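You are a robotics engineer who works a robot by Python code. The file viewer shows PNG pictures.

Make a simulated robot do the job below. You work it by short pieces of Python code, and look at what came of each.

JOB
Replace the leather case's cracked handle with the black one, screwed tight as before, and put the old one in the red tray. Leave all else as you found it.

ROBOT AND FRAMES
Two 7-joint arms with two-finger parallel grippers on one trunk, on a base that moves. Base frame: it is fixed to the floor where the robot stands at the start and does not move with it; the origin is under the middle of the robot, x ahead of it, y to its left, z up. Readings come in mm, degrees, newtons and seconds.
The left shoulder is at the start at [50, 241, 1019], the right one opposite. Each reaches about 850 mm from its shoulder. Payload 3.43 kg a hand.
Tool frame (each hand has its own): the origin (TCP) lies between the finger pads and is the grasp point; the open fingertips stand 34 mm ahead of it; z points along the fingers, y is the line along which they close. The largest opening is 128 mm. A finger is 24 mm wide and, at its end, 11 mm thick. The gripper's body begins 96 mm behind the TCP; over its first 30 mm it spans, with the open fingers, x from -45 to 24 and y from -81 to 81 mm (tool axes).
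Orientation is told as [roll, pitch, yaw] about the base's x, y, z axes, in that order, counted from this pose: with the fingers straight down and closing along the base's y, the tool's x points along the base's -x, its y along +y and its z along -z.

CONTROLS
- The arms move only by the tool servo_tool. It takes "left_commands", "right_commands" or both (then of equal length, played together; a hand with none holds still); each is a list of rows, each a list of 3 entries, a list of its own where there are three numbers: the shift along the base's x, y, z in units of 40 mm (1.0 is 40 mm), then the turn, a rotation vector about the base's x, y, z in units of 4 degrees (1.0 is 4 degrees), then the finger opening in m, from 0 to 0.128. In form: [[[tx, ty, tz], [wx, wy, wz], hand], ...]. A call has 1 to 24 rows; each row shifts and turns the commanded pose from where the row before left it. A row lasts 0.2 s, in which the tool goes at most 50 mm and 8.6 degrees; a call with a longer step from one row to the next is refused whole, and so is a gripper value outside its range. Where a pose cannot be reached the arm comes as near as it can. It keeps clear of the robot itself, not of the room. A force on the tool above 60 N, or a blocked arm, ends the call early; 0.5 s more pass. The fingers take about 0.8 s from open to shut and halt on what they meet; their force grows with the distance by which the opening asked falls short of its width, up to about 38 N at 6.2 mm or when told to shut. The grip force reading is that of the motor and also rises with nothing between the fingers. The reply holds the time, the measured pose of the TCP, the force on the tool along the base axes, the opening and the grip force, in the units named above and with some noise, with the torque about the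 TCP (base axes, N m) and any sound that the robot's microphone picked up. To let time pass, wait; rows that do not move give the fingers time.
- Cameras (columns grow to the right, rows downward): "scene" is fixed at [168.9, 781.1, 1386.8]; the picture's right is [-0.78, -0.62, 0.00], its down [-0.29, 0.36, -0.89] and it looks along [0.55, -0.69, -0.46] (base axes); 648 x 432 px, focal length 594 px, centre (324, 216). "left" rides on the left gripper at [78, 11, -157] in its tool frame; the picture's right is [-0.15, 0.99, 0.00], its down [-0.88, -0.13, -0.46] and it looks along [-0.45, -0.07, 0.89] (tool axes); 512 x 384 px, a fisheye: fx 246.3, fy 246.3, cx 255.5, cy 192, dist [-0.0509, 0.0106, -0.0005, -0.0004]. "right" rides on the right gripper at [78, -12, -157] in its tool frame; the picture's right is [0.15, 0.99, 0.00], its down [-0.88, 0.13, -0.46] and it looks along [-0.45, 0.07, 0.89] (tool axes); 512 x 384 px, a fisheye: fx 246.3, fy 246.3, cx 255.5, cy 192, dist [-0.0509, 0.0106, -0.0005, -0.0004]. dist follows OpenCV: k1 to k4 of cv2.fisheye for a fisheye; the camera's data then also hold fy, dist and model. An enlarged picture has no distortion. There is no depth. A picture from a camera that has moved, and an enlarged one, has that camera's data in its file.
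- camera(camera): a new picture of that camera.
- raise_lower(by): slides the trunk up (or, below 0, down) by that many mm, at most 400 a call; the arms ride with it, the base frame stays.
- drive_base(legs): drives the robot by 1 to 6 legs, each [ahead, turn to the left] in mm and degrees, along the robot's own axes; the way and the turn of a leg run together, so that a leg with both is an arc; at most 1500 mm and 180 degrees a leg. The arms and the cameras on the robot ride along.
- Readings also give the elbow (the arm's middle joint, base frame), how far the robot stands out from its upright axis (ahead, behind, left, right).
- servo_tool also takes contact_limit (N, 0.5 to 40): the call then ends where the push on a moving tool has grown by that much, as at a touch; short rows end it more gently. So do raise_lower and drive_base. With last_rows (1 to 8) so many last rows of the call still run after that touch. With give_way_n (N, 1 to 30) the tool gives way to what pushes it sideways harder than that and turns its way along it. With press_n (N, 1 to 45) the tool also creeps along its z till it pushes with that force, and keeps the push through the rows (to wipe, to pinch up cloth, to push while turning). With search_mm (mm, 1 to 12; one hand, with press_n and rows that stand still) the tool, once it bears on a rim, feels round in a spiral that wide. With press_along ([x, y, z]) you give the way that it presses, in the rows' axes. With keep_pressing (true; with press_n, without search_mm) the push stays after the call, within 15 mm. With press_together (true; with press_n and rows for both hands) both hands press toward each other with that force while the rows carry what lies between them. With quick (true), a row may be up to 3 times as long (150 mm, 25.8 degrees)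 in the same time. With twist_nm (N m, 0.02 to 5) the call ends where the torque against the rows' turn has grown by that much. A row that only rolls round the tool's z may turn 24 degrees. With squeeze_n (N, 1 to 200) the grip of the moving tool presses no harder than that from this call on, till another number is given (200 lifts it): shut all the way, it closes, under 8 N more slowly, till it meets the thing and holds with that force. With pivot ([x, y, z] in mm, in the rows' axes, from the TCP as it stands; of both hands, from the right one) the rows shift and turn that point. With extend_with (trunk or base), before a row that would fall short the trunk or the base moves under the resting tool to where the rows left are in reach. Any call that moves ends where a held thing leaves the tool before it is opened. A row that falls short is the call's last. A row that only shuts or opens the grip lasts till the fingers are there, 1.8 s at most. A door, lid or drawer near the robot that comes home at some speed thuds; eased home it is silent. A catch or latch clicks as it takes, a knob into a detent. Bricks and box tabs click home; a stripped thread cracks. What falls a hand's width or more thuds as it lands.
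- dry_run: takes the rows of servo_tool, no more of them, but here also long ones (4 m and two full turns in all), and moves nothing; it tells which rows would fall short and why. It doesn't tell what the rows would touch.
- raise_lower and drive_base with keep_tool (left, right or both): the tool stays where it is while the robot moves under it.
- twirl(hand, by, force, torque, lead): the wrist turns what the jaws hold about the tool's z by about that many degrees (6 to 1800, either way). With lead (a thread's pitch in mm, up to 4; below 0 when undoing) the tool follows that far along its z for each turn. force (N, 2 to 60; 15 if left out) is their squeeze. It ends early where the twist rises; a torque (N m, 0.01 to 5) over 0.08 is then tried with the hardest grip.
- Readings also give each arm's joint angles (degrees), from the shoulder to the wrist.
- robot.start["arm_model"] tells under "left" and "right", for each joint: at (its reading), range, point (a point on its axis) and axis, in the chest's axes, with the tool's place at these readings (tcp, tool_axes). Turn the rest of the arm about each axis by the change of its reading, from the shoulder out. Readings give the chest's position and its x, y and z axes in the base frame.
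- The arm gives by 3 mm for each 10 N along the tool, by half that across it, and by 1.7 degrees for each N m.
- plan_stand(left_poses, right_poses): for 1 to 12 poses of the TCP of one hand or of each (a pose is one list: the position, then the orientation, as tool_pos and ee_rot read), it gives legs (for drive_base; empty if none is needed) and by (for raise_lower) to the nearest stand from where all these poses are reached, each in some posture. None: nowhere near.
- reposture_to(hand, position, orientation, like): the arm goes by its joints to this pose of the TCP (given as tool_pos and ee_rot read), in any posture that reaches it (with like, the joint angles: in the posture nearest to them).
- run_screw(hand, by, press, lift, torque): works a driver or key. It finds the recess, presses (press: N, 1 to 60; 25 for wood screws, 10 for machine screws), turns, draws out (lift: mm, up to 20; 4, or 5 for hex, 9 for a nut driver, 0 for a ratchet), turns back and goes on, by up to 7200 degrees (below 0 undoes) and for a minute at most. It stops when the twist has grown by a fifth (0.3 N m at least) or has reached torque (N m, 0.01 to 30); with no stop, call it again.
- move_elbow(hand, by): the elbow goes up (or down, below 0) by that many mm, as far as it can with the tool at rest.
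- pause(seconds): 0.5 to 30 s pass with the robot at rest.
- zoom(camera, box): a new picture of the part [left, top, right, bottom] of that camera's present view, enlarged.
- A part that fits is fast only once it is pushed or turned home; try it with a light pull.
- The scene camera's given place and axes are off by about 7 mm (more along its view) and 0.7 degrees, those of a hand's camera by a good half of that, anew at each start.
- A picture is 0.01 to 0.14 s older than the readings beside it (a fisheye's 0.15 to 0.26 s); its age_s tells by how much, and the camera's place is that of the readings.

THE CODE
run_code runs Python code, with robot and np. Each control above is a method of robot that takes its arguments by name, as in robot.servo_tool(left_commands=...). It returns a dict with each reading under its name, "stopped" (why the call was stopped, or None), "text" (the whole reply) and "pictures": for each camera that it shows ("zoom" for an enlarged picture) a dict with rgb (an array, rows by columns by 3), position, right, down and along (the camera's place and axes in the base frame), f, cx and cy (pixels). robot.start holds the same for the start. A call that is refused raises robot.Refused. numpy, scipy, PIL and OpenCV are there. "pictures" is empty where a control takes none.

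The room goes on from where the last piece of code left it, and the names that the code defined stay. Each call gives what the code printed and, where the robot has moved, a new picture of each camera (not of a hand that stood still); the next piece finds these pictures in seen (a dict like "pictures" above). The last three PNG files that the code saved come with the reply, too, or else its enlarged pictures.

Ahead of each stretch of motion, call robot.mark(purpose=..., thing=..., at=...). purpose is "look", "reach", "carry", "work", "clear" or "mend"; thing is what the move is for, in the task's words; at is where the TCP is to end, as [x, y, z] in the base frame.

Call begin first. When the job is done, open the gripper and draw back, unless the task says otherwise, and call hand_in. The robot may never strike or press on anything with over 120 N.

Request:
begin()

```text
The code runs in /workdir/runs/start0.
t: 0.0
left_tool_pos: [380.7, 409.9, 1131.0]
left_ee_rot: [-0.1, 0.0, -0.1]
left_contact_force: [0.2, -0.4, -0.6]
left_moment: [0.0, -0.01, 0.01]
left_finger_gap: 128.0
left_gripper_force: 0.0
left_joint angles: [-10.4, 136.6, 30.4, 74.6, 133.5, -111.7, 10.7]
left_elbow: [107.6, 444.5, 1246.0]
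right_tool_pos: [368.8, 48.1, 1134.2]
right_ee_rot: [0.0, 0.1, 0.0]
right_contact_force: [-0.2, -0.2, 0.8]
right_moment: [0.01, 0.04, 0.01]
right_finger_gap: 128.1
right_gripper_force: 0.1
right_joint angles: [133.1, -3.9, -81.6, 56.6, -53.7, 115.2, -107.7]
right_elbow: [273.5, -199.3, 1230.2]
trunk travel left (down, up): [-190.0, 211.0]
robot x, y, heading: [-1.6, -1.9, -0.0]
stands out: [425.0, 280.0, 517.0, 295.0]
chest position: [-0.9, 0.2, 1018.0]
chest axes: [[1.0, 0.0, 0.0], [0.0, 1.0, 0.0], [0.0, 0.0, 1.0]]
at 0 s; pictures: scene, right, left
```

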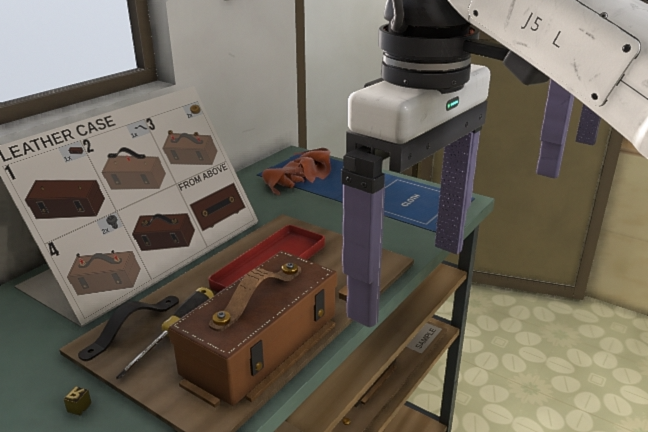

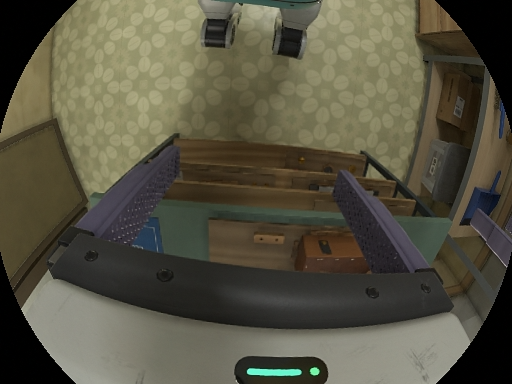

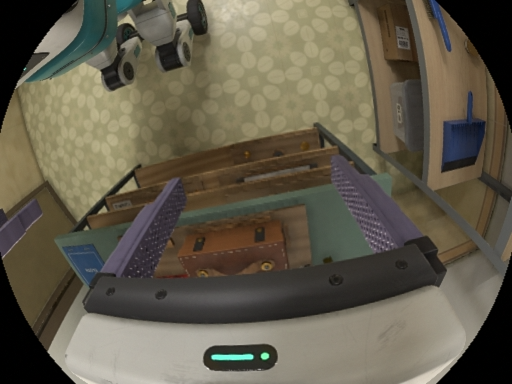

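```python
print(robot.start.keys())
print(robot.start['text'])
for k,p in robot.start['pictures'].items():
    print(k,{a:(b if a!='rgb' else b.shape) for a,b in p.items()})
print(robot.start['arm_model'])
from PIL import Image
def Z(cam,box,name=None):
    r=robot.zoom(camera=cam,box=box)
    p=r['pictures']['zoom']
    if name: Image.fromarray(p['rgb']).save(name)
    return p
z1=Z('scene',[0,70,270,330],'z1.png')
z2=Z('scene',[160,240,350,400],'z2.png')
z3=Z('scene',[60,270,230,400],'z3.png')
print({a:(b if a!='rgb' else b.shape) for a,b in z1.items()})
```

```text
dict_keys(['stopped', 'text', 't', 'left_tool_pos', 'left_ee_rot', 'left_contact_force', 'left_moment', 'left_finger_gap', 'left_gripper_force', 'left_joint angles', 'left_elbow', 'right_tool_pos', 'right_ee_rot', 'right_contact_force', 'right_moment', 'right_finger_gap', 'right_gripper_force', 'right_joint angles', 'right_elbow', 'trunk travel left (down, up)', 'robot x, y, heading', 'stands out', 'chest position', 'chest axes', 'pictures', 'arm_model'])
t: 0.0
left_tool_pos: [380.7, 409.9, 1131.0]
left_ee_rot: [-0.1, 0.0, -0.1]
left_contact_force: [0.2, -0.4, -0.6]
left_moment: [0.0, -0.01, 0.01]
left_finger_gap: 128.0
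left_gripper_force: 0.0
left_joint angles: [-10.4, 136.6, 30.4, 74.6, 133.5, -111.7, 10.7]
left_elbow: [107.6, 444.5, 1246.0]
right_tool_pos: [368.8, 48.1, 1134.2]
right_ee_rot: [0.0, 0.1, 0.0]
right_contact_force: [-0.2, -0.2, 0.8]
right_moment: [0.01, 0.04, 0.01]
right_finger_gap: 128.1
right_gripper_force: 0.1
right_joint angles: [133.1, -3.9, -81.6, 56.6, -53.7, 115.2, -107.7]
right_elbow: [273.5, -199.3, 1230.2]
trunk travel left (down, up): [-190.0, 211.0]
robot x, y, heading: [-1.6, -1.9, -0.0]
stands out: [425.0, 280.0, 517.0, 295.0]
chest position: [-0.9, 0.2, 1018.0]
chest axes: [[1.0, 0.0, 0.0], [0.0, 1.0, 0.0], [0.0, 0.0, 1.0]]
scene {'position': array([ 168.9,  781.1, 1386.8]), 'right': array([-0.7813, -0.6241,  0.    ]), 'down': array([-0.2872,  0.3595, -0.8879]), 'along': array([ 0.5541, -0.6937, -0.4601]), 'f': 593.5, 'cx': 324.0, 'cy': 216.0, 'age_s': 0.046, 'rgb': (432, 648, 3)}
right {'position': array([ 291.6,   38.3, 1290.7]), 'right': array([-0.1472,  0.9891,  0.0011]), 'down': array([0.8805, 0.1305, 0.4556]), 'along': array([ 0.4505,  0.068 , -0.8902]), 'f': 246.3, 'cx': 255.5, 'cy': 192.0, 'fy': 246.3, 'dist': array([-0.0509,  0.0106, -0.0005, -0.0004]), 'model': 'fisheye', 'age_s': 0.196, 'rgb': (384, 512, 3)}
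left {'position': array([ 303.3,  421.3, 1289.4]), 'right': array([1.479e-01, 9.890e-01, 8.000e-04]), 'down': array([ 0.8803, -0.132 ,  0.4557]), 'along': array([ 0.4508, -0.0667, -0.8902]), 'f': 246.3, 'cx': 255.5, 'cy': 192.0, 'fy': 246.3, 'dist': array([-0.0509,  0.0106, -0.0005, -0.0004]), 'model': 'fisheye', 'age_s': 0.228, 'rgb': (384, 512, 3)}
{'left': {'at': [-10.38, 136.64, 30.4, 74.56, 133.52, -111.71, 10.67], 'range': [[-66.0, 170.0], [-23.0, 147.0], [-147.0, 147.0], [2.0, 144.0], [-164.0, 164.0], [-115.0, 115.0], [-172.0, 172.0]], 'point': [[50.0, 176.7, 0.0], [50.0, 241.1, 0.0], [62.2, 305.0, 66.5], [108.8, 446.6, 225.4], [194.2, 445.3, 273.7], [380.4, 410.3, 349.2], [380.4, 410.3, 294.2]], 'axis': [[0.0, -1.0, 0.0], [0.9836, 0.0, -0.1802], [-0.131, -0.6866, -0.7151], [0.391, 0.6271, -0.6737], [-0.913, 0.1719, -0.3699], [-0.185, -0.9827, 0.0], [-0.0001, 0.0, 1.0]], 'slides': [False, False, False, False, False, False, False], 'tcp': [380.4, 410.3, 113.2], 'tool_axes': [[-1.0, -0.0001, -0.0001], [-0.0001, 1.0, 0.0], [0.0001, 0.0, -1.0]]}, 'right': {'at': [133.13, -3.94, -81.58, 56.62, -53.65, 115.16, -107.75], 'range': [[-66.0, 170.0], [-23.0, 147.0], [-147.0, 147.0], [2.0, 144.0], [-164.0, 164.0], [-115.0, 115.0], [-172.0, 172.0]], 'point': [[50.0, -176.8, 0.0], [50.0, -241.2, 0.0], [117.7, -234.8, 63.4], [272.7, -200.1, 212.7], [313.0, -127.1, 264.3], [369.2, 48.7, 351.1], [369.2, 48.7, 296.1]], 'axis': [[0.0, -1.0, 0.0], [0.6837, 0.0, -0.7298], [0.728, 0.0686, 0.6821], [-0.669, -0.146, 0.7288], [0.2756, 0.8618, 0.4257], [-0.9525, 0.3046, 0.0], [0.0002, 0.0006, -1.0]], 'slides': [False, False, False, False, False, False, False], 'tcp': [369.2, 48.8, 115.1], 'tool_axes': [[-1.0, -0.0002, -0.0002], [-0.0002, 1.0, 0.0006], [0.0002, 0.0006, -1.0]]}}
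{'position': array([ 168.9,  781.1, 1386.8]), 'right': array([-0.7813, -0.6241,  0.    ]), 'down': array([-0.2872,  0.3595, -0.8879]), 'along': array([ 0.5541, -0.6937, -0.4601]), 'f': 986.0, 'cx': 538.3, 'cy': 242.6, 'age_s': 0.046, 'rgb': (432, 648, 3)}
at 0 s; pictures: z1.png, z2.png, z3.png
```

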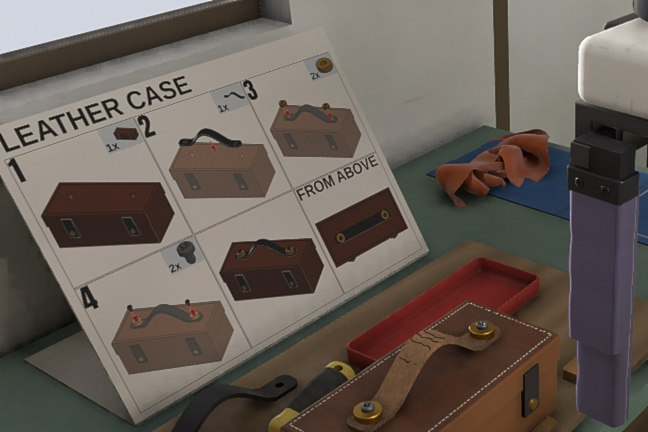

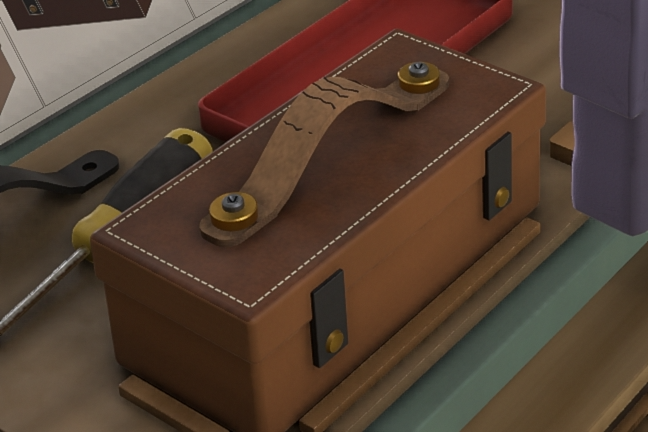

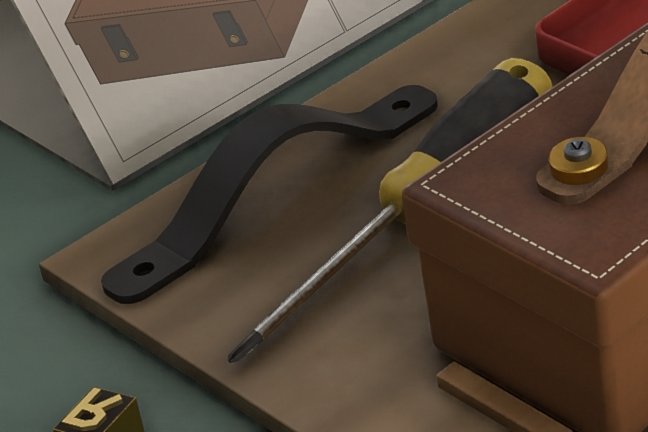

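```python
z1=Z('scene',[0,130,135,240],'z1.png')
z2=Z('scene',[95,90,245,200],'z2.png')
z3=Z('scene',[45,200,200,305],'z3.png')
```

```text
at 0 s; pictures: z1.png, z2.png, z3.png
```

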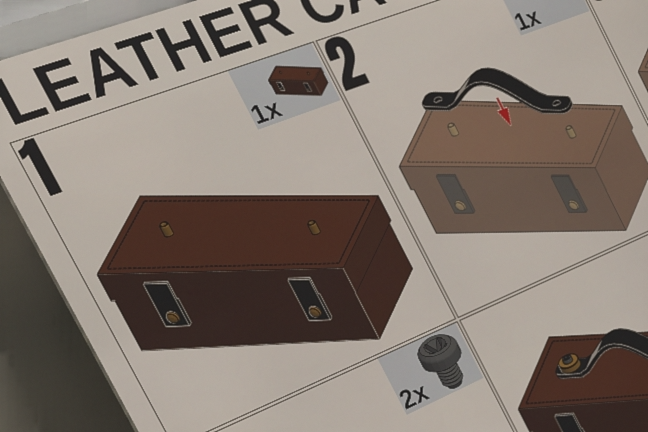

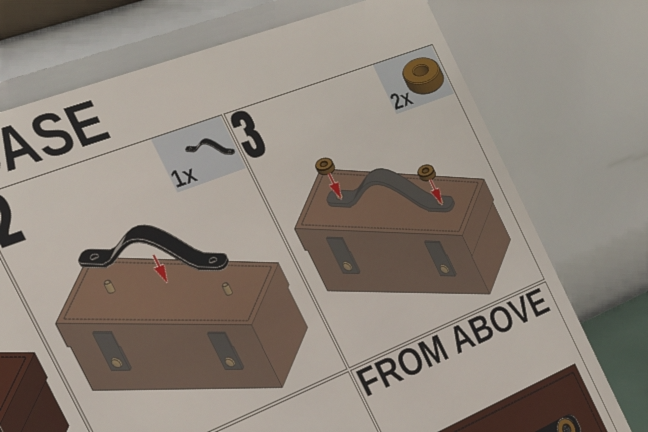

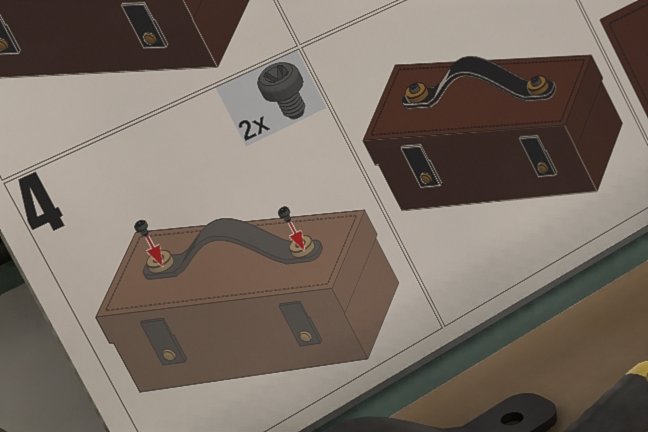

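```python
z1=Z('scene',[195,295,255,335],'z1.png')
z2=Z('scene',[260,250,320,290],'z2.png')
z3=Z('scene',[280,180,490,340],'z3.png')
```

```text
at 0 s; pictures: z1.png, z2.png, z3.png
```

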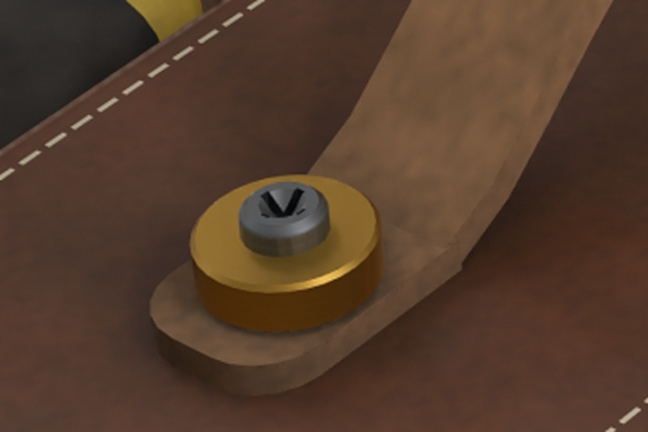

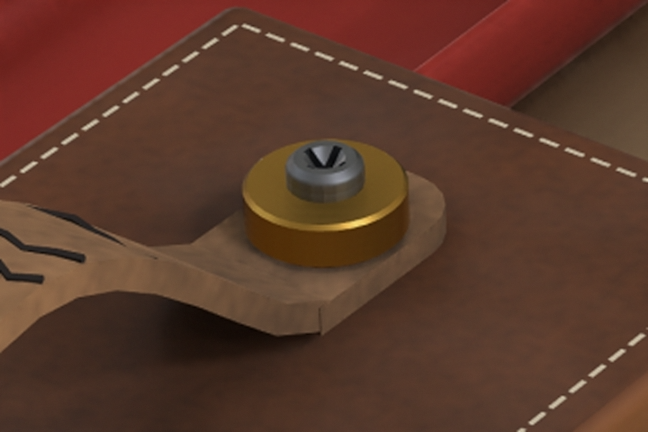

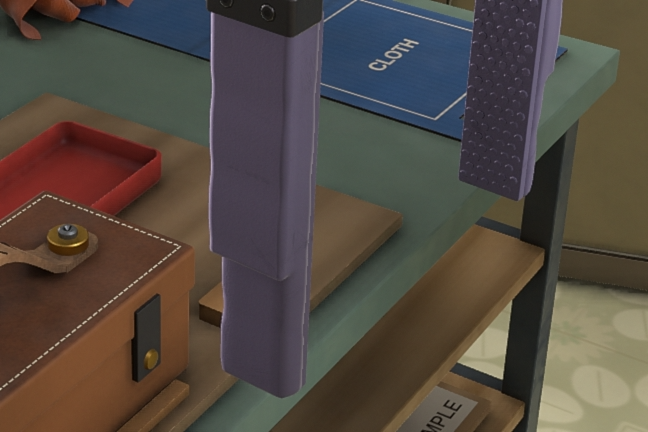

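```python
zl=Z('left',[170,195,330,290],'z1.png')
zr=Z('right',[200,200,380,290],'z2.png')
z3=Z('right',[180,130,420,230],'z3.png')
for z in (zl,zr): print({a:(b if a!='rgb' else b.shape) for a,b in z.items()})
```

```text
{'position': array([ 303.3,  421.3, 1289.4]), 'right': array([1.479e-01, 9.890e-01, 8.000e-04]), 'down': array([ 0.8803, -0.132 ,  0.4557]), 'along': array([ 0.4508, -0.0667, -0.8902]), 'f': 706.0, 'cx': 275.0, 'cy': 93.7, 'age_s': 0.228, 'rgb': (512, 512, 3)}
{'position': array([ 291.6,   38.3, 1290.7]), 'right': array([-0.1472,  0.9891,  0.0011]), 'down': array([0.8805, 0.1305, 0.4556]), 'along': array([ 0.4505,  0.068 , -0.8902]), 'f': 601.9, 'cx': 147.6, 'cy': 102.6, 'age_s': 0.196, 'rgb': (512, 512, 3)}
at 0 s; pictures: z1.png, z2.png, z3.png
```

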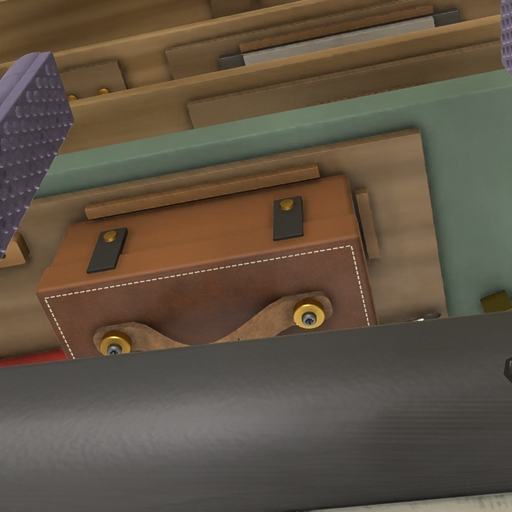

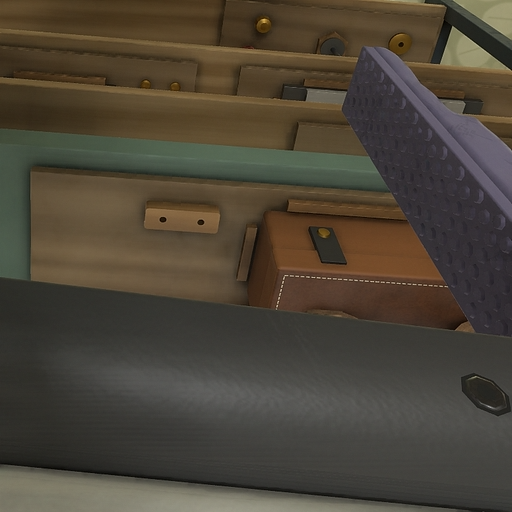

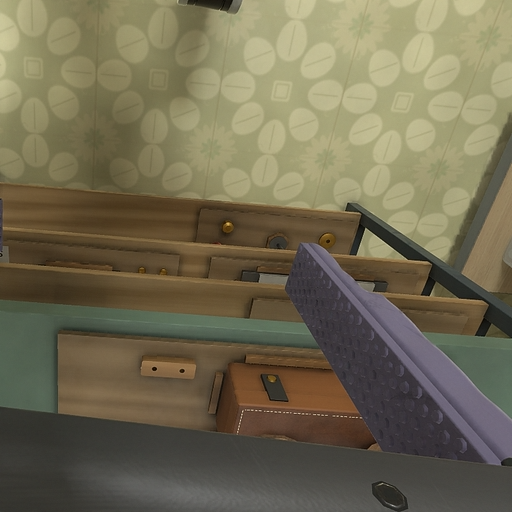

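```python
import cv2
from scipy.spatial.transform import Rotation as Rot
np.set_printoptions(precision=1,suppress=True,linewidth=160)
def ray(p,u,v):
    if p.get('model')=='fisheye':
        K=np.array([[p['f'],0,p['cx']],[0,p['fy'],p['cy']],[0,0,1.]])
        xy=cv2.fisheye.undistortPoints(np.array([[[u,v]]],float),K,np.array(p['dist'],float))[0,0]
    else:
        xy=((u-p['cx'])/p['f'],(v-p['cy'])/p['f'])
    d=xy[0]*np.array(p['right'])+xy[1]*np.array(p['down'])+np.array(p['along'])
    return np.array(p['position'],float),d/np.linalg.norm(d)
def proj(p,X):
    d=np.array(X,float)-p['position']
    c=np.array([d@p['right'],d@p['down'],d@p['along']])
    if p.get('model')=='fisheye':
        K=np.array([[p['f'],0,p['cx']],[0,p['fy'],p['cy']],[0,0,1.]])
        return cv2.fisheye.projectPoints(c.reshape(1,1,3),np.zeros(3),np.zeros(3),K,np.array(p['dist'],float))[0][0,0]
    return np.array([p['cx']+p['f']*c[0]/c[2],p['cy']+p['f']*c[1]/c[2]])
def tri(*obs):
    A=np.zeros((3,3));b=np.zeros(3);R=[ray(*o) for o in obs]
    for o,d in R:
        M=np.eye(3)-np.outer(d,d);A+=M;b+=M@o
    X=np.linalg.solve(A,b)
    return X,[round(float(np.linalg.norm(np.cross(X-o,d))),2) for o,d in R]
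def onz(p,u,v,z):
    o,d=ray(p,u,v);return o+d*(z-o[2])/d[2]
S0=robot.start['pictures']['scene']
sA=Z('scene',[195,295,255,335]); sB=Z('scene',[260,250,320,290])
sC=Z('scene',[160,240,350,400]); sD=Z('scene',[60,270,230,400])
print('screw A',tri((sA,283,202),(zl,308,320)))
print('screw B',tri((sB,325,156),(zl,113,351)))
print('stitch front-left',tri((sC,251,306),(zl,352,246)))
print('stitch front-right',tri((sC,531,84),(zl,45,297),(zr,284,275)))
print('stud right',tri((sC,503,197),(zl,109,237),(zr,324,233)))
print('stud left',tri((sC,335,342),(zl,287,205)))
print('tip',tri((sD,229,360),(zl,440,316)))
```

```text
screw A (array([646.1, 391.9, 940.4]), [3.01, 3.01])
screw B (array([647., 261., 948.]), [2.81, 2.81])
stitch front-left (array([599.6, 426.7, 926. ]), [4.04, 4.04])
stitch front-right (array([623.2, 204.1, 914.5]), [6.14, 7.58, 2.44])
stud right (array([609.4, 245.5, 871.1]), [6.0, 7.34, 2.13])
stud left (array([592.8, 385.7, 881.3]), [4.71, 4.71])
tip (array([744.7, 492.7, 851.7]), [3.97, 3.97])
at 0 s; pictures: 015_zoom.png, 016_zoom.png, 017_zoom.png
```

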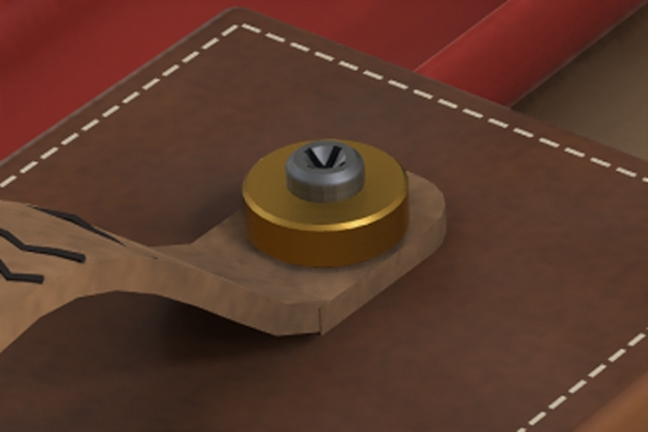

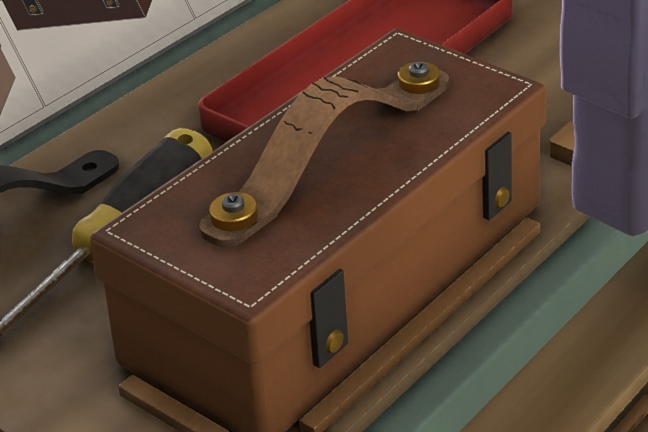

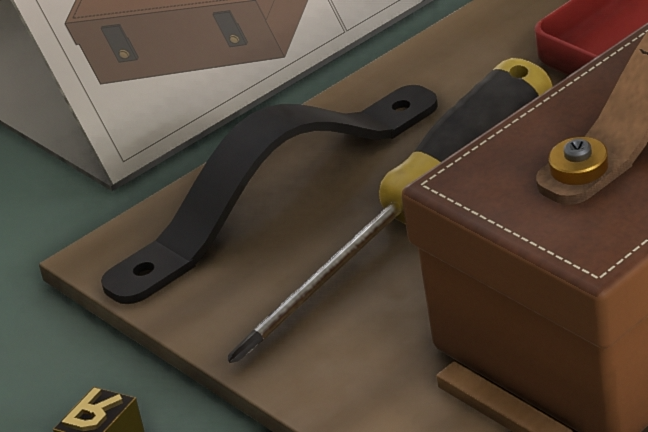

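```python
L0=robot.start['pictures']['left'];R0=robot.start['pictures']['right']
sE=Z('scene',[280,180,490,340])
print('board front-right corner',tri((sE,402,212),(zr,31,168)))
for z in (830,840,850):
    print(z,'board FL',onz(zl,420,128,z),'FR',onz(zr,31,168,z),onz(sE,402,212,z),'BL',onz(sD,40,263,z))
    print('   holes',onz(sD,143,268,z+4),onz(sD,401,104,z+4),'driver tip',onz(sD,229,360,z+8),'butt',onz(sD,530,68,z+20))
    print('   block holes',onz(zr,163,219,z+12),onz(zr,200,222,z+12))
print('wheels',onz(R0,290,57,40),onz(R0,215,47,40),onz(L0,175,70,40),onz(L0,115,88,40))
print('bench edge',onz(R0,95,200,825),onz(R0,447,222,825),onz(L0,57,238,825),onz(L0,390,180,825))
a=Z('right',[60,110,260,260],'z1.png');b=Z('right',[300,110,480,260],'z2.png');c=Z('scene',[280,230,500,432],'z3.png')
```

```text
board front-right corner (array([604.5, -21. , 835.2]), [1.33, 1.33])
830 board FL [580.6 490.1 830. ] FR [606.4 -21.7 830. ] [610.3 -29.5 830. ] BL [876.5 498.2 830. ]
   holes [834.3 474.7 834. ] [844.2 331.3 834. ] driver tip [753.5 486.7 838. ] butt [800.2 287.4 850. ]
   block holes [636.8 104.6 842. ] [635.2 139.3 842. ]
840 board FL [574.6 488.6 840. ] FR [599.6 -20.4 840. ] [602.4 -15.  840. ] BL [863.8 503.3 840. ]
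   holes [822.3 480.3 844. ] [832.  339.5 844. ] driver tip [742.9 492.1 848. ] butt [788.4 296.6 860. ]
   block holes [629.1 103.1 852. ] [627.5 137.  852. ]
850 board FL [568.6 487.1 850. ] FR [592.8 -19.  850. ] [594.5  -0.4 850. ] BL [851.1 508.4 850. ]
   holes [810.2 485.8 854. ] [819.8 347.6 854. ] driver tip [732.2 497.4 858. ] butt [776.7 305.8 870. ]
   block holes [621.4 101.7 862. ] [619.9 134.8 862. ]
wheels [158.  192.2  40. ] [ 156.9 -182.9   40. ] [181.7  24.2  40. ] [ 169.7 -355.9   40. ]
bench edge [ 611.9 -336.8  825. ] [543.6 676.6 825. ] [ 611.9 -304.3  825. ] [553.9 702.2 825. ]
at 0 s; pictures: z1.png, z2.png, z3.png
```

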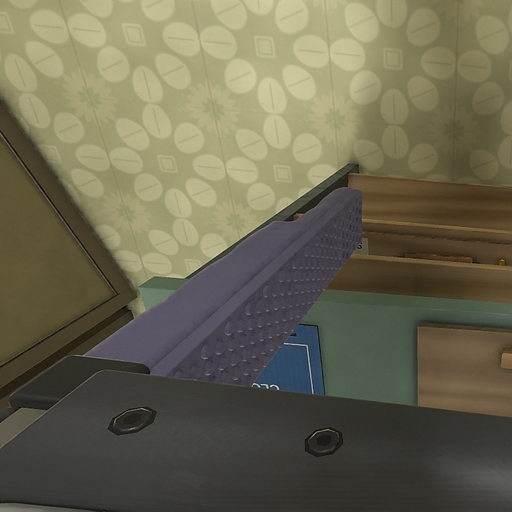

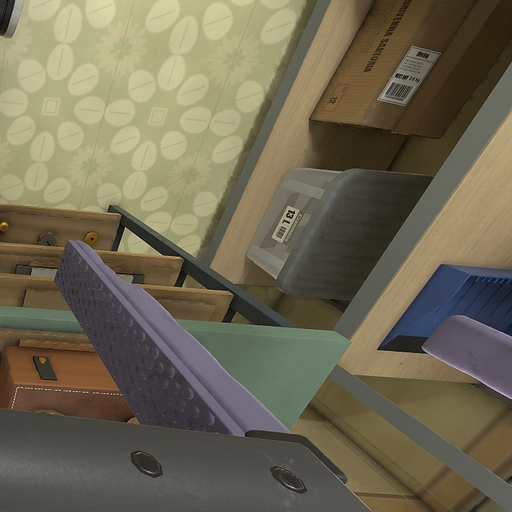

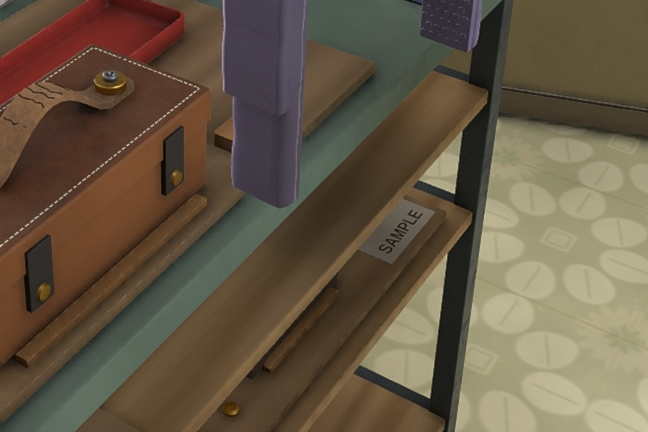

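```python
a=Z('left',[330,0,512,260],'z1.png');b=Z('right',[380,20,512,260],'z2.png');c=Z('left',[10,0,230,130],'z3.png')
print(tri((L0,377,150),(R0,408,183)),tri((L0,425,190),(R0,449,228)))
r=robot.plan_stand(left_poses=[[830,410,870,0,0,90],[775,360,853,0,0,100],[645,392,960,0,0,0],[630,103,880,0,0,0],[780,170,880,0,0,90]],right_poses=[[645,392,1140,0,0,0],[652,255,1140,0,0,0]])
print(r['text'])
```

```text
(array([669.1, 956.5, 240.2]), [24.08, 24.08]) (array([681. , 955.5, 661.1]), [17.89, 17.89])
legs: [[0.0, 26.6], [335.4, 0.0], [0.0, -11.6]]
by: 200.0
at 0 s; pictures: scene, z1.png, z2.png, z3.png
```

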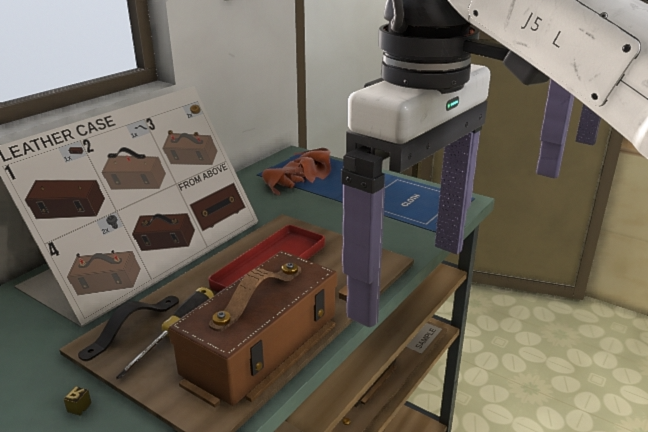

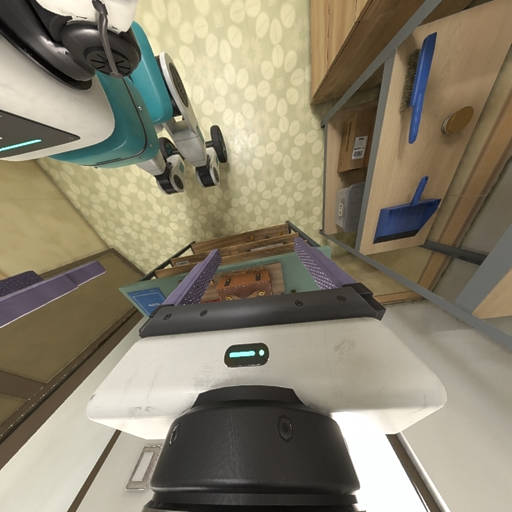

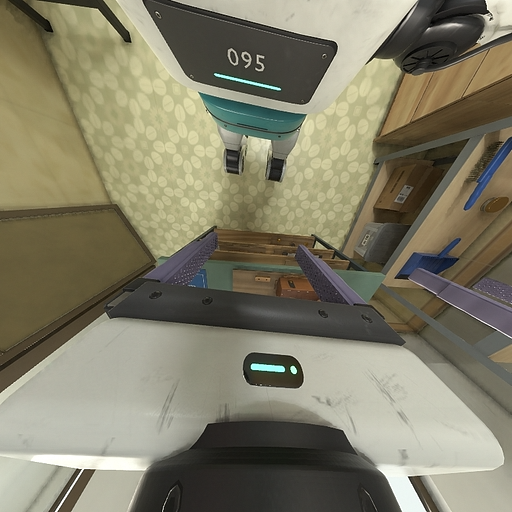

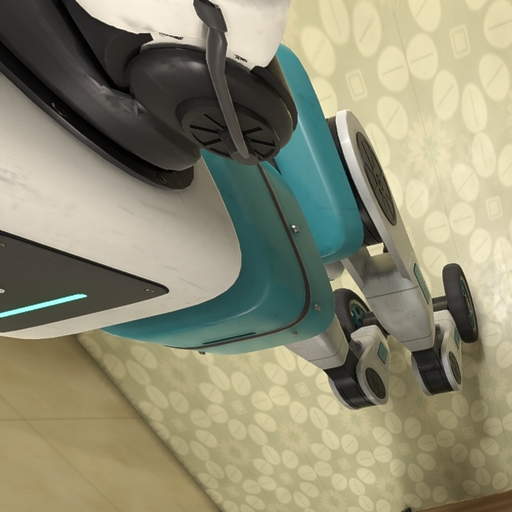

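```python
print(tri((R0,290,56),(L0,175,69)),tri((R0,216,47),(L0,117,88)))
AM=robot.start['arm_model']
def fk(h,q,full=False):
    m=AM[h];R=np.eye(3);t=np.zeros(3);pts=[];axs=[]
    for i in range(7):
        a=np.array(m['axis'][i]);a=a/np.linalg.norm(a);p=np.array(m['point'][i])
        pts.append(R@p+t);axs.append(R@a)
        Ri=Rot.from_rotvec(a*np.radians(q[i]-m['at'][i])).as_matrix()
        t=R@(p-Ri@p)+t;R=R@Ri
    P=R@np.array(m['tcp'])+t;T=R@np.array(m['tool_axes']).T
    return (P,T,np.array(pts),np.array(axs)) if full else (P,T)
R_0=np.diag([-1.,1,-1])
def rpy2R(e): return Rot.from_euler('xyz',e,degrees=True).as_matrix()@R_0
def R2rpy(R): return Rot.from_matrix(R@R_0.T).as_euler('xyz',degrees=True)
from scipy.optimize import least_squares
def ik(h,P,R,q0,stand,w0=0.002):
    x,y,hd,z=stand;C=Rot.from_euler('z',hd,degrees=True).as_matrix()
    Pl=C.T@(np.array(P,float)-[x,y,z]);Rl=C.T@R
    rg=np.array(AM[h]['range']);q0=np.clip(np.array(q0,float),rg[:,0]+1.1,rg[:,1]-1.1)
    def f(q):
        p,T=fk(h,q)
        return np.r_[p-Pl,300*Rot.from_matrix(T@Rl.T).as_rotvec(),w0*(q-q0)]
    s=least_squares(f,q0,bounds=(rg[:,0]+1,rg[:,1]-1),max_nfev=60)
    return s.x,np.linalg.norm(s.fun[:6])
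for q4 in (2,10,20,30,45,60):
    q=list(AM['left']['at']);q[3]=q4;_,_,pts,_=fk('left',q,True);print(q4,np.linalg.norm(pts[5]-pts[1]))
for stand in [(270,230,3,1150),(270,200,10,1150),(280,260,3,1150)]:
    print(stand)
    for h,P,e in [('left',[830,410,870],[0,0,-87]),('left',[830,410,870],[0,0,93]),('left',[775,360,870],[0,0,-77]),('left',[775,360,870],[0,0,103]),('left',[645,392,970],[0,0,0]),('left',[630,103,885],[0,0,0]),('left',[780,170,890],[0,0,-87]),('right',[645,392,1140],[0,0,0]),('right',[652,255,1140],[0,0,0])]:
        q,err=ik(h,P,rpy2R(e),AM[h]['at'],stand);print(h,P,e,q,round(err,1),fk(h,q,True)[2][3])
```

```text
(array([204.9, 145. , 419.7]), [9.98, 9.98]) (array([ 205.2, -112.5,  417. ]), [7.91, 7.91])
2 610.6111964674528
10 611.172009137544
20 607.6879927263112
30 599.580360849567
45 578.894246202561
60 548.3063738534856
(270, 230, 3, 1150)
left [830, 410, 870] [0, 0, -87] [-65.  146.   49.6  92.8 110.7 -56.5 -43.1] 79.6 [296.1 401.9 100.5]
left [830, 410, 870] [0, 0, 93] [-65.  146.   49.6  92.8 110.7 -56.5 136.9] 79.6 [296.1 401.9 100.5]
left [775, 360, 870] [0, 0, -77] [-65.  146.   53.1 102.7 106.2 -56.8 -21.5] 77.4 [296.1 401.2 101.5]
left [775, 360, 870] [0, 0, 103] [-65.  146.   53.1 102.7 106.2 -56.8 158.5] 77.3 [296.1 401.2 101.5]
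left [645, 392, 970] [0, 0, 0] [-51.9 146.   56.9 117.2 114.8 -69.   66.4] 0.0 [266.2 400.6 155.9]
left [630, 103, 885] [0, 0, 0] [-65.  146.   66.9 128.1  99.7 -49.7  85.9] 216.5 [295.5 399.2 105.9]
left [780, 170, 890] [0, 0, -87] [-65.  146.   62.7 111.9 103.5 -51.2 -18.7] 200.2 [295.8 399.8 104.5]
right [645, 392, 1140] [0, 0, 0] [ 123.2  -15.8  -88.6   56.7  -58.7  100.5 -101.2] 0.0 [ 294.7 -137.7  161. ]
right [652, 255, 1140] [0, 0, 0] [120.5  10.8 -85.4  86.5 -60.2 101.2 -97. ] 0.0 [ 314.7 -279.8  158. ]
(270, 200, 10, 1150)
left [830, 410, 870] [0, 0, -87] [-65.  146.   51.6  94.3 109.6 -54.6 -47.6] 112.1 [296.1 401.5 101.1]
left [830, 410, 870] [0, 0, 93] [-65.  146.   51.6  94.3 109.6 -54.6 132.4] 112.1 [296.1 401.5 101.1]
left [775, 360, 870] [0, 0, -77] [-65.  146.   54.5 103.3 105.9 -55.2 -27.3] 104.5 [296.  401.  101.9]
left [775, 360, 870] [0, 0, 103] [-65.  146.   54.5 103.3 105.9 -55.2 152.7] 104.5 [296.  401.  101.9]
left [645, 392, 970] [0, 0, 0] [-64.2 146.   70.3 111.7 108.3 -78.4  62.1] 0.0 [293.7 398.9 110.4]
left [630, 103, 885] [0, 0, 0] [-65.  146.   67.5 129.6  99.5 -49.1  80.6] 225.4 [295.5 399.2 106.1]
left [780, 170, 890] [0, 0, -87] [-65.  146.   63.7 113.8 103.  -49.7 -23.4] 221.1 [295.7 399.6 104.8]
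right [645, 392, 1140] [0, 0, 0] [122.7 -13.2 -90.1  56.8 -58.9 100.6 -97.1] 0.0 [ 300.2 -150.9  160.6]
right [652, 255, 1140] [0, 0, 0] [120.8  13.8 -86.1  88.5 -59.8 101.2 -91.2] 0.0 [ 311.9 -295.5  158. ]
(280, 260, 3, 1150)
left [830, 410, 870] [0, 0, -87] [-65.  146.   51.5  96.4 108.9 -56.  -38.6] 89.3 [296.1 401.5 101. ]
left [830, 410, 870] [0, 0, 93] [-65.  146.   51.5  96.4 108.9 -56.  141.4] 89.2 [296.1 401.5 101. ]
left [775, 360, 870] [0, 0, -77] [-65.  146.   54.7 106.  104.9 -56.  -17.5] 91.1 [296.  400.9 102. ]
left [775, 360, 870] [0, 0, 103] [-65.  146.   54.7 106.  104.9 -56.  162.5] 91.1 [296.  400.9 102. ]
left [645, 392, 970] [0, 0, 0] [-64.8 146.   73.1 117.5 107.6 -78.8  75.7] 0.0 [294.7 398.6 108.6]
left [630, 103, 885] [0, 0, 0] [-65.  146.   67.7 129.3  99.6 -48.2  87.4] 239.5 [295.5 399.2 106.1]
left [780, 170, 890] [0, 0, -87] [-65.  146.   63.7 114.  103.  -49.9 -16.3] 218.8 [295.7 399.6 104.8]
right [645, 392, 1140] [0, 0, 0] [123.6  -8.8 -87.9  67.7 -57.8  99.1 -97.3] 0.0 [ 302.4 -174.1  168.3]
right [652, 255, 1140] [0, 0, 0] [120.5  16.5 -84.3  93.1 -59.4 101.6 -95.7] 0.0 [ 310.  -310.2  155.5]
at 0 s; pictures: none, as the robot has not moved
```

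```python
stand=(285,205,8,1150)
rng=np.random.default_rng(0)
def fam(h,P,R,stand,n=25):
    rg=np.array(AM[h]['range']);out=[]
    for i in range(n):
        q,err=ik(h,P,R,rng.uniform(rg[:,0],rg[:,1]),stand)
        if err<0.5: out.append(q)
    return sorted(out,key=lambda q:(q[5]>0,q[0]))
def W(stand,p):
    x,y,hd,z=stand;return Rot.from_euler('z',hd,degrees=True).apply(p)+[x,y,z]
for q in fam('left',[775,360,1000],rpy2R([0,0,-77]),stand): print(q,W(stand,fk('left',q,True)[2][3]))
def simlegs(legs,p=(0,0,0)):
    x,y,h=p;out=[]
    for a,t in legs:
        for i in range(40):
            h+=t/80;x+=a/40*np.cos(np.radians(h));y+=a/40*np.sin(np.radians(h));h+=t/80;out.append((x,y,h))
    return np.array(out)
for a1 in (40,80,120):
    s=least_squares(lambda v:simlegs([(a1,v[0]),(v[1],8-v[0])])[-1,:2]-[285,205],[50,250])
    tr=simlegs([(a1,s.x[0]),(s.x[1],8-s.x[0])])
    pts=np.array([[W((*t,0),p) for p in ([425,495,0],[108,517,0],[215,-150,0],[215,150,0])] for t in tr])
    print(a1,s.x,'max y',pts[:,:2,1].max(0),'min x',pts[:,:2,0].min(0),'knee x',pts[:,2:,0].max(0))
```

```text
[  82.1   16.7  -61.8   80.9   77.5 -114.   -25.4] [ 588.4  564.1 1117.9]
[  82.3   16.8  -62.1   80.9   77.7 -113.8  -25.3] [ 588.3  564.5 1118.8]
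[  89.7   19.7  -73.7   80.9   87.1 -106.   -24.2] [ 584.4  577.7 1154.3]
[  90.5   19.9  -74.8   80.9   88.  -105.3  -24.2] [ 583.9  578.6 1157.8]
[ 90.2  19.8 -74.4  80.9 -92.3 105.5 155.8] [ 584.1  578.3 1156.7]
[ 127.4   11.2 -131.8   80.9  -45.5   70.   142.3] [ 544.3  530.7 1325.7]
[ 132.5    5.8 -141.6   80.9  -34.3   65.   136. ] [ 534.9  502.4 1347.7]
40 [ 64.3 326.2] max y [806. 732.] min x [-229.8 -387. ] knee x [518.8 477. ]
80 [ 65.2 287.2] max y [810.7 732. ] min x [-207.  -360.1] knee x [518.8 477. ]
120 [ 66.  248.3] max y [815.7 732. ] min x [-184.6 -333.4] knee x [518.8 477. ]
at 0 s; pictures: none, as the robot has not moved
```

```python
REF={}
for nm,b in dict(drv=[105,280,225,385],blk=[70,285,190,370],tray=[200,215,335,305],case=[160,240,350,400]).items():
    REF[nm]=Z('scene',b)
s=least_squares(lambda v:simlegs([(80,v[0]),(v[1],0),(170,8-v[0])],(-1,0,0))[-1,:2]-[285,205],[50,100])
legs=[[80,round(s.x[0],1)],[round(s.x[1],1),0],[170,round(8-s.x[0],1)]]
tr=simlegs(legs);pts=np.array([[W((*t,0),p) for p in ([425,495,0],[108,517,0])] for t in tr]);print(legs,pts[:,:,1].max(0))
ST=dict(robot.start)
def upd(r,show=True):
    for k,v in r.items():
        if k not in('pictures',): ST[k]=v
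    if show: print(r['text'])
    return r
robot.mark(purpose='reach',thing='the bench with the leather case and screwdriver',at=[605,664,1131])
r=upd(robot.drive_base(legs=legs))
Image.fromarray(REF['drv']['rgb']).save('z1.png')
```

```text
[[80, np.float64(51.2)], [np.float64(114.8), 0], [170, np.float64(-43.2)]] [818.1 731.9]
t: 5.8
left_tool_pos: [601.8, 666.7, 1132.4]
left_ee_rot: [-0.1, 0.0, 8.3]
left_contact_force: [1.2, 0.9, 0.5]
left_moment: [-0.02, 0.0, -0.03]
left_finger_gap: 128.0
left_gripper_force: 0.1
left_joint angles: [-10.4, 136.7, 30.4, 74.5, 133.5, -111.8, 10.7]
left_elbow: [329.7, 662.4, 1243.8]
right_tool_pos: [644.0, 307.2, 1132.9]
right_ee_rot: [0.0, 0.0, 8.5]
right_contact_force: [-0.3, 0.1, 0.5]
right_moment: [-0.04, 0.02, 0.0]
right_finger_gap: 128.1
right_gripper_force: 0.0
right_joint angles: [133.1, -3.8, -81.5, 56.8, -53.7, 115.2, -107.7]
right_elbow: [586.0, 45.4, 1231.7]
trunk travel left (down, up): [-190.0, 211.0]
robot x, y, heading: [285.5, 204.7, 8.4]
stands out: [425.0, 280.0, 517.0, 295.0]
chest position: [286.2, 205.9, 1018.0]
chest axes: [[0.9894, 0.1455, -0.0001], [-0.1455, 0.9894, 0.0001], [0.0001, -0.0001, 1.0]]
at 6 s; pictures: scene, right, left, z1.png
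```

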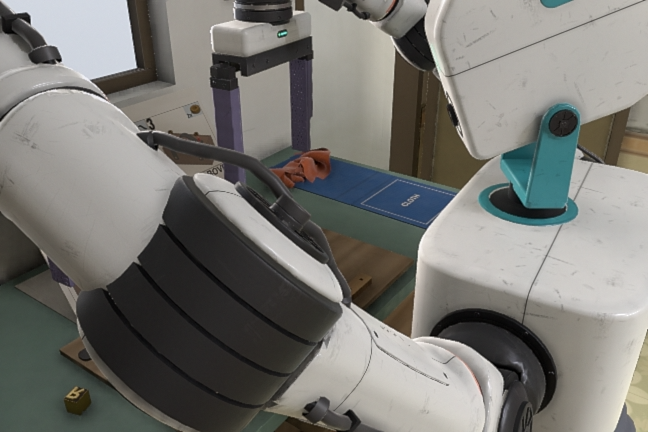

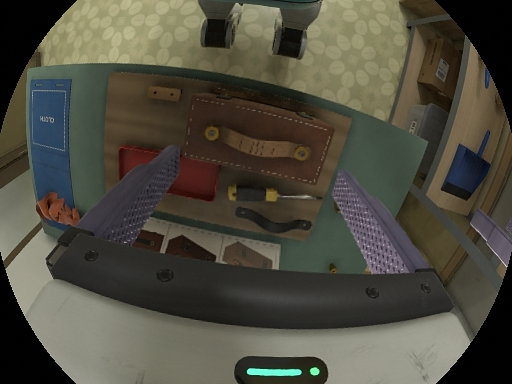

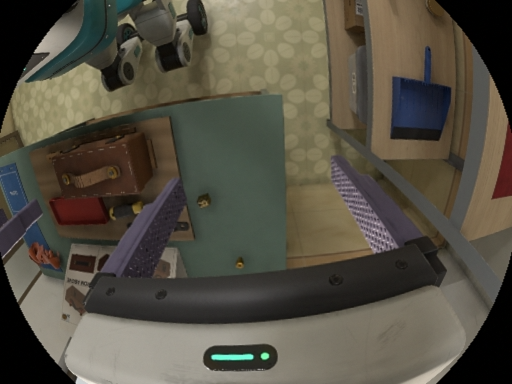

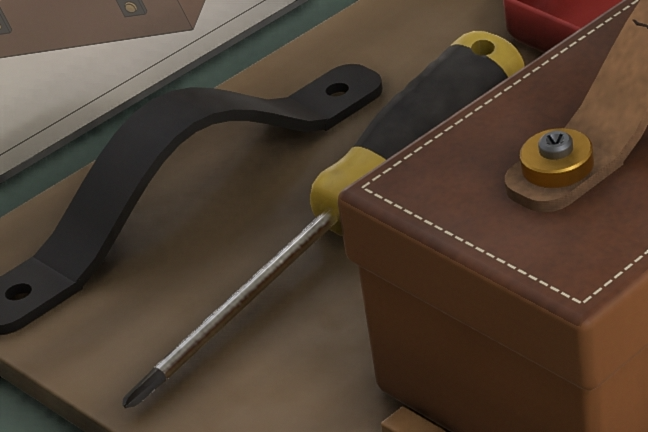

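```python
r1a=Z('right',[195,110,325,175],'z1.png')
r1b=Z('right',[220,170,330,245],'z2.png')
r1c=Z('right',[105,70,235,205],'z3.png')
for z in (r1a,r1b,r1c,seen['right']): print(z['position'],np.round(z['along'],4).tolist(),z['f'],z['cx'],z['cy'])
r=robot.camera(camera='right');print(r['text'],r.keys())
```

```text
[ 568.8  285.3 1290.6] [0.4366, 0.1318, -0.89] 901.1 236.9 449.1
[ 568.8  285.3 1290.6] [0.4366, 0.1318, -0.89] 1095.0 162.0 182.3
[ 568.8  285.3 1290.6] [0.4366, 0.1318, -0.89] 698.6 570.2 465.3
[ 568.8  285.3 1290.6] [0.4366, 0.1318, -0.89] 246.3 255.5 192.0
taken dict_keys(['stopped', 'text', 'taken', 'pictures'])
at 6 s; pictures: z1.png, z2.png, z3.png
```

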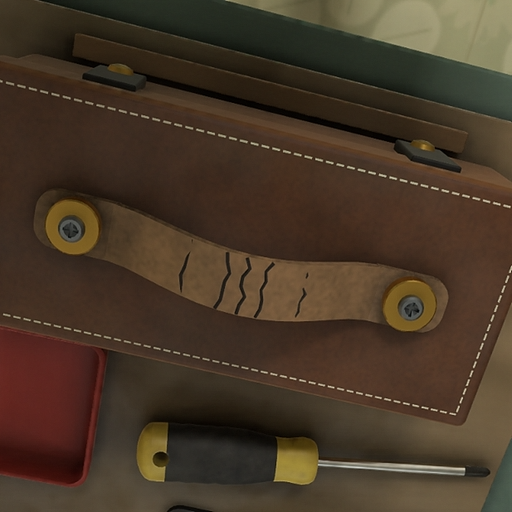

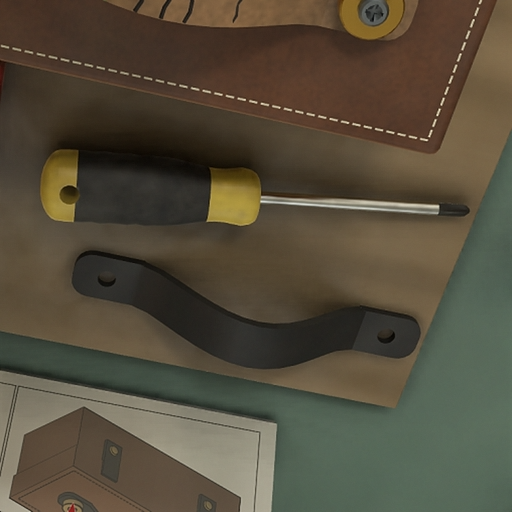

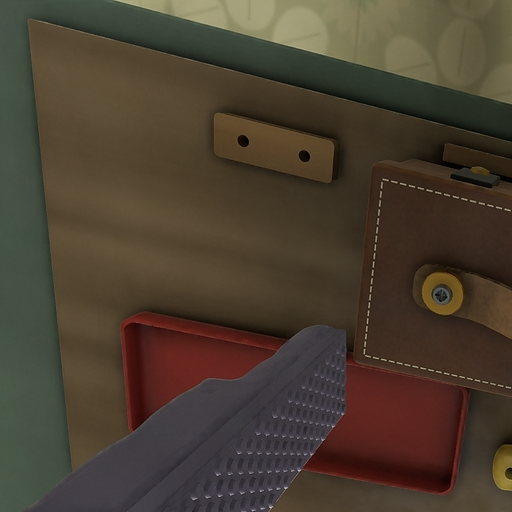

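```python
from PIL import ImageDraw
CUR={}
def cur(cam):
    CUR[cam]=robot.camera(camera=cam)['pictures'][cam];CUR[cam]['cam']=cam;return CUR[cam]
COR={c:np.zeros(6) for c in('scene','left','right')}   # mount correction in camera axes: mm, deg
def cor(p,cam=None,c=None):
    cam=cam or p['cam'];c=COR[cam] if c is None else c
    R=np.array([p['right'],p['down'],p['along']]).T
    U,_,Vt=np.linalg.svd(R);R=U@Vt
    R2=R@Rot.from_rotvec(np.radians(c[3:])).as_matrix()
    q=dict(p);q['position']=np.array(p['position'])+R@c[:3];q['right'],q['down'],q['along']=R2.T;return q
def look(cam,X,r):
    p=cor(CUR[cam]);X=np.array(X,float)
    uv=proj(p,X);s=max(r*p['f']/np.linalg.norm(X-p['position']),6)
    H,Wd=p['rgb'].shape[:2]
    box=[int(max(0,uv[0]-s)),int(max(0,uv[1]-s)),int(min(Wd,uv[0]+s+1)),int(min(H,uv[1]+s+1))]
    z=Z(cam,box);z['cam']=cam;return z
def projN(p,X):
    d=np.asarray(X,float)-p['position'];c=np.stack([d@p['right'],d@p['down'],d@p['along']],-1)
    if p.get('model')=='fisheye':
        rr=np.hypot(c[...,0],c[...,1]);th=np.arctan2(rr,c[...,2]);k=p['dist']
        td=th*(1+k[0]*th**2+k[1]*th**4+k[2]*th**6+k[3]*th**8)/np.maximum(rr,1e-9)
        return np.stack([p['cx']+p['f']*td*c[...,0],p['cy']+p['f']*td*c[...,1]],-1)
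    return np.stack([p['cx']+p['f']*c[...,0]/c[...,2],p['cy']+p['f']*c[...,1]/c[...,2]],-1)
def ortho(p,X,r,n=200):
    g=(np.arange(n)-(n-1)/2)*2*r/n
    P=np.zeros((n,n,3))+X;P[...,0]-=g[:,None];P[...,1]-=g[None,:]
    uv=projN(cor(p),P).astype(np.float32)
    sc=np.linalg.norm(uv[n//2,n//2]-uv[n//2+1,n//2+1])/1.41
    im=p['rgb'] if sc<1.5 else cv2.GaussianBlur(p['rgb'],(0,0),sc/3)
    return cv2.remap(im,uv[...,0],uv[...,1],cv2.INTER_CUBIC)
def sheet(ims,name,cols=4,labels=None,cross=True):
    h,w=ims[0].shape[:2];rows=(len(ims)+cols-1)//cols
    S=Image.new('RGB',(min(cols,len(ims))*w,rows*h));d=ImageDraw.Draw(S)
    for i,im in enumerate(ims):
        x,y=(i%cols)*w,(i//cols)*h;S.paste(Image.fromarray(im),(x,y))
        if cross:
            d.line([x+w/2-6,y+h/2,x+w/2+6,y+h/2],fill=(0,255,0));d.line([x+w/2,y+h/2-6,x+w/2,y+h/2+6],fill=(0,255,0))
        if labels:d.text((x+3,y+3),labels[i],fill=(255,255,0))
    S.save(name)
for p in (sA,sB,sC,sD,sE,S0,*REF.values()):p['cam']='scene'
for p in (zl,L0):p['cam']='left'
for p in (zr,R0,r1a,r1b,r1c):p['cam']='right'
LM={'A':onz(r1a,412,309,942),'B':onz(r1a,70,230,942),'sFR':onz(r1c,382,179,927),'sBR':onz(r1c,365,356,927),'sBL':onz(r1a,457,414,927),
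 'h1':onz(r1c,243,141,851),'h2':onz(r1c,304,156,851),'bFR':onz(r1c,28,19,838),'bBL':onz(r1b,394,407,838),'k1':onz(r1b,386,336,842),'k2':onz(r1b,106,279,842)}
LM['sFL']=LM['sFR']+LM['sBL']-LM['sBR'];LM['bFL']=onz(zl,420,128,838)
for k,v in LM.items():print(k,v)
cur('right');cur('left');cur('scene')
V1r={k:look('right',v,18) for k,v in LM.items()}
V1l={k:look('left',v,18) for k,v in LM.items()}
sheet([ortho(V1r[k],LM[k],15,240) for k in LM],'z1.png',5,list(LM))
sheet([ortho(V1l[k],LM[k],15,240) for k in LM],'z2.png',5,list(LM))
```

```text
A [658.7 386.1 942. ]
B [667.4 247.6 942. ]
sFR [624.7 207.1 927. ]
sBR [715.7 213.5 927. ]
sBL [702.1 427.7 927. ]
h1 [639.3 111.3 851. ]
h2 [637.1 145.6 851. ]
bFR [613.6 -12.  838. ]
bBL [881.4 505.5 838. ]
k1 [838.7 482.9 842. ]
k2 [846.8 341.  842. ]
sFL [611.1 421.2 927. ]
bFL [575.8 488.9 838. ]
at 6 s; pictures: z1.png, z2.png
```

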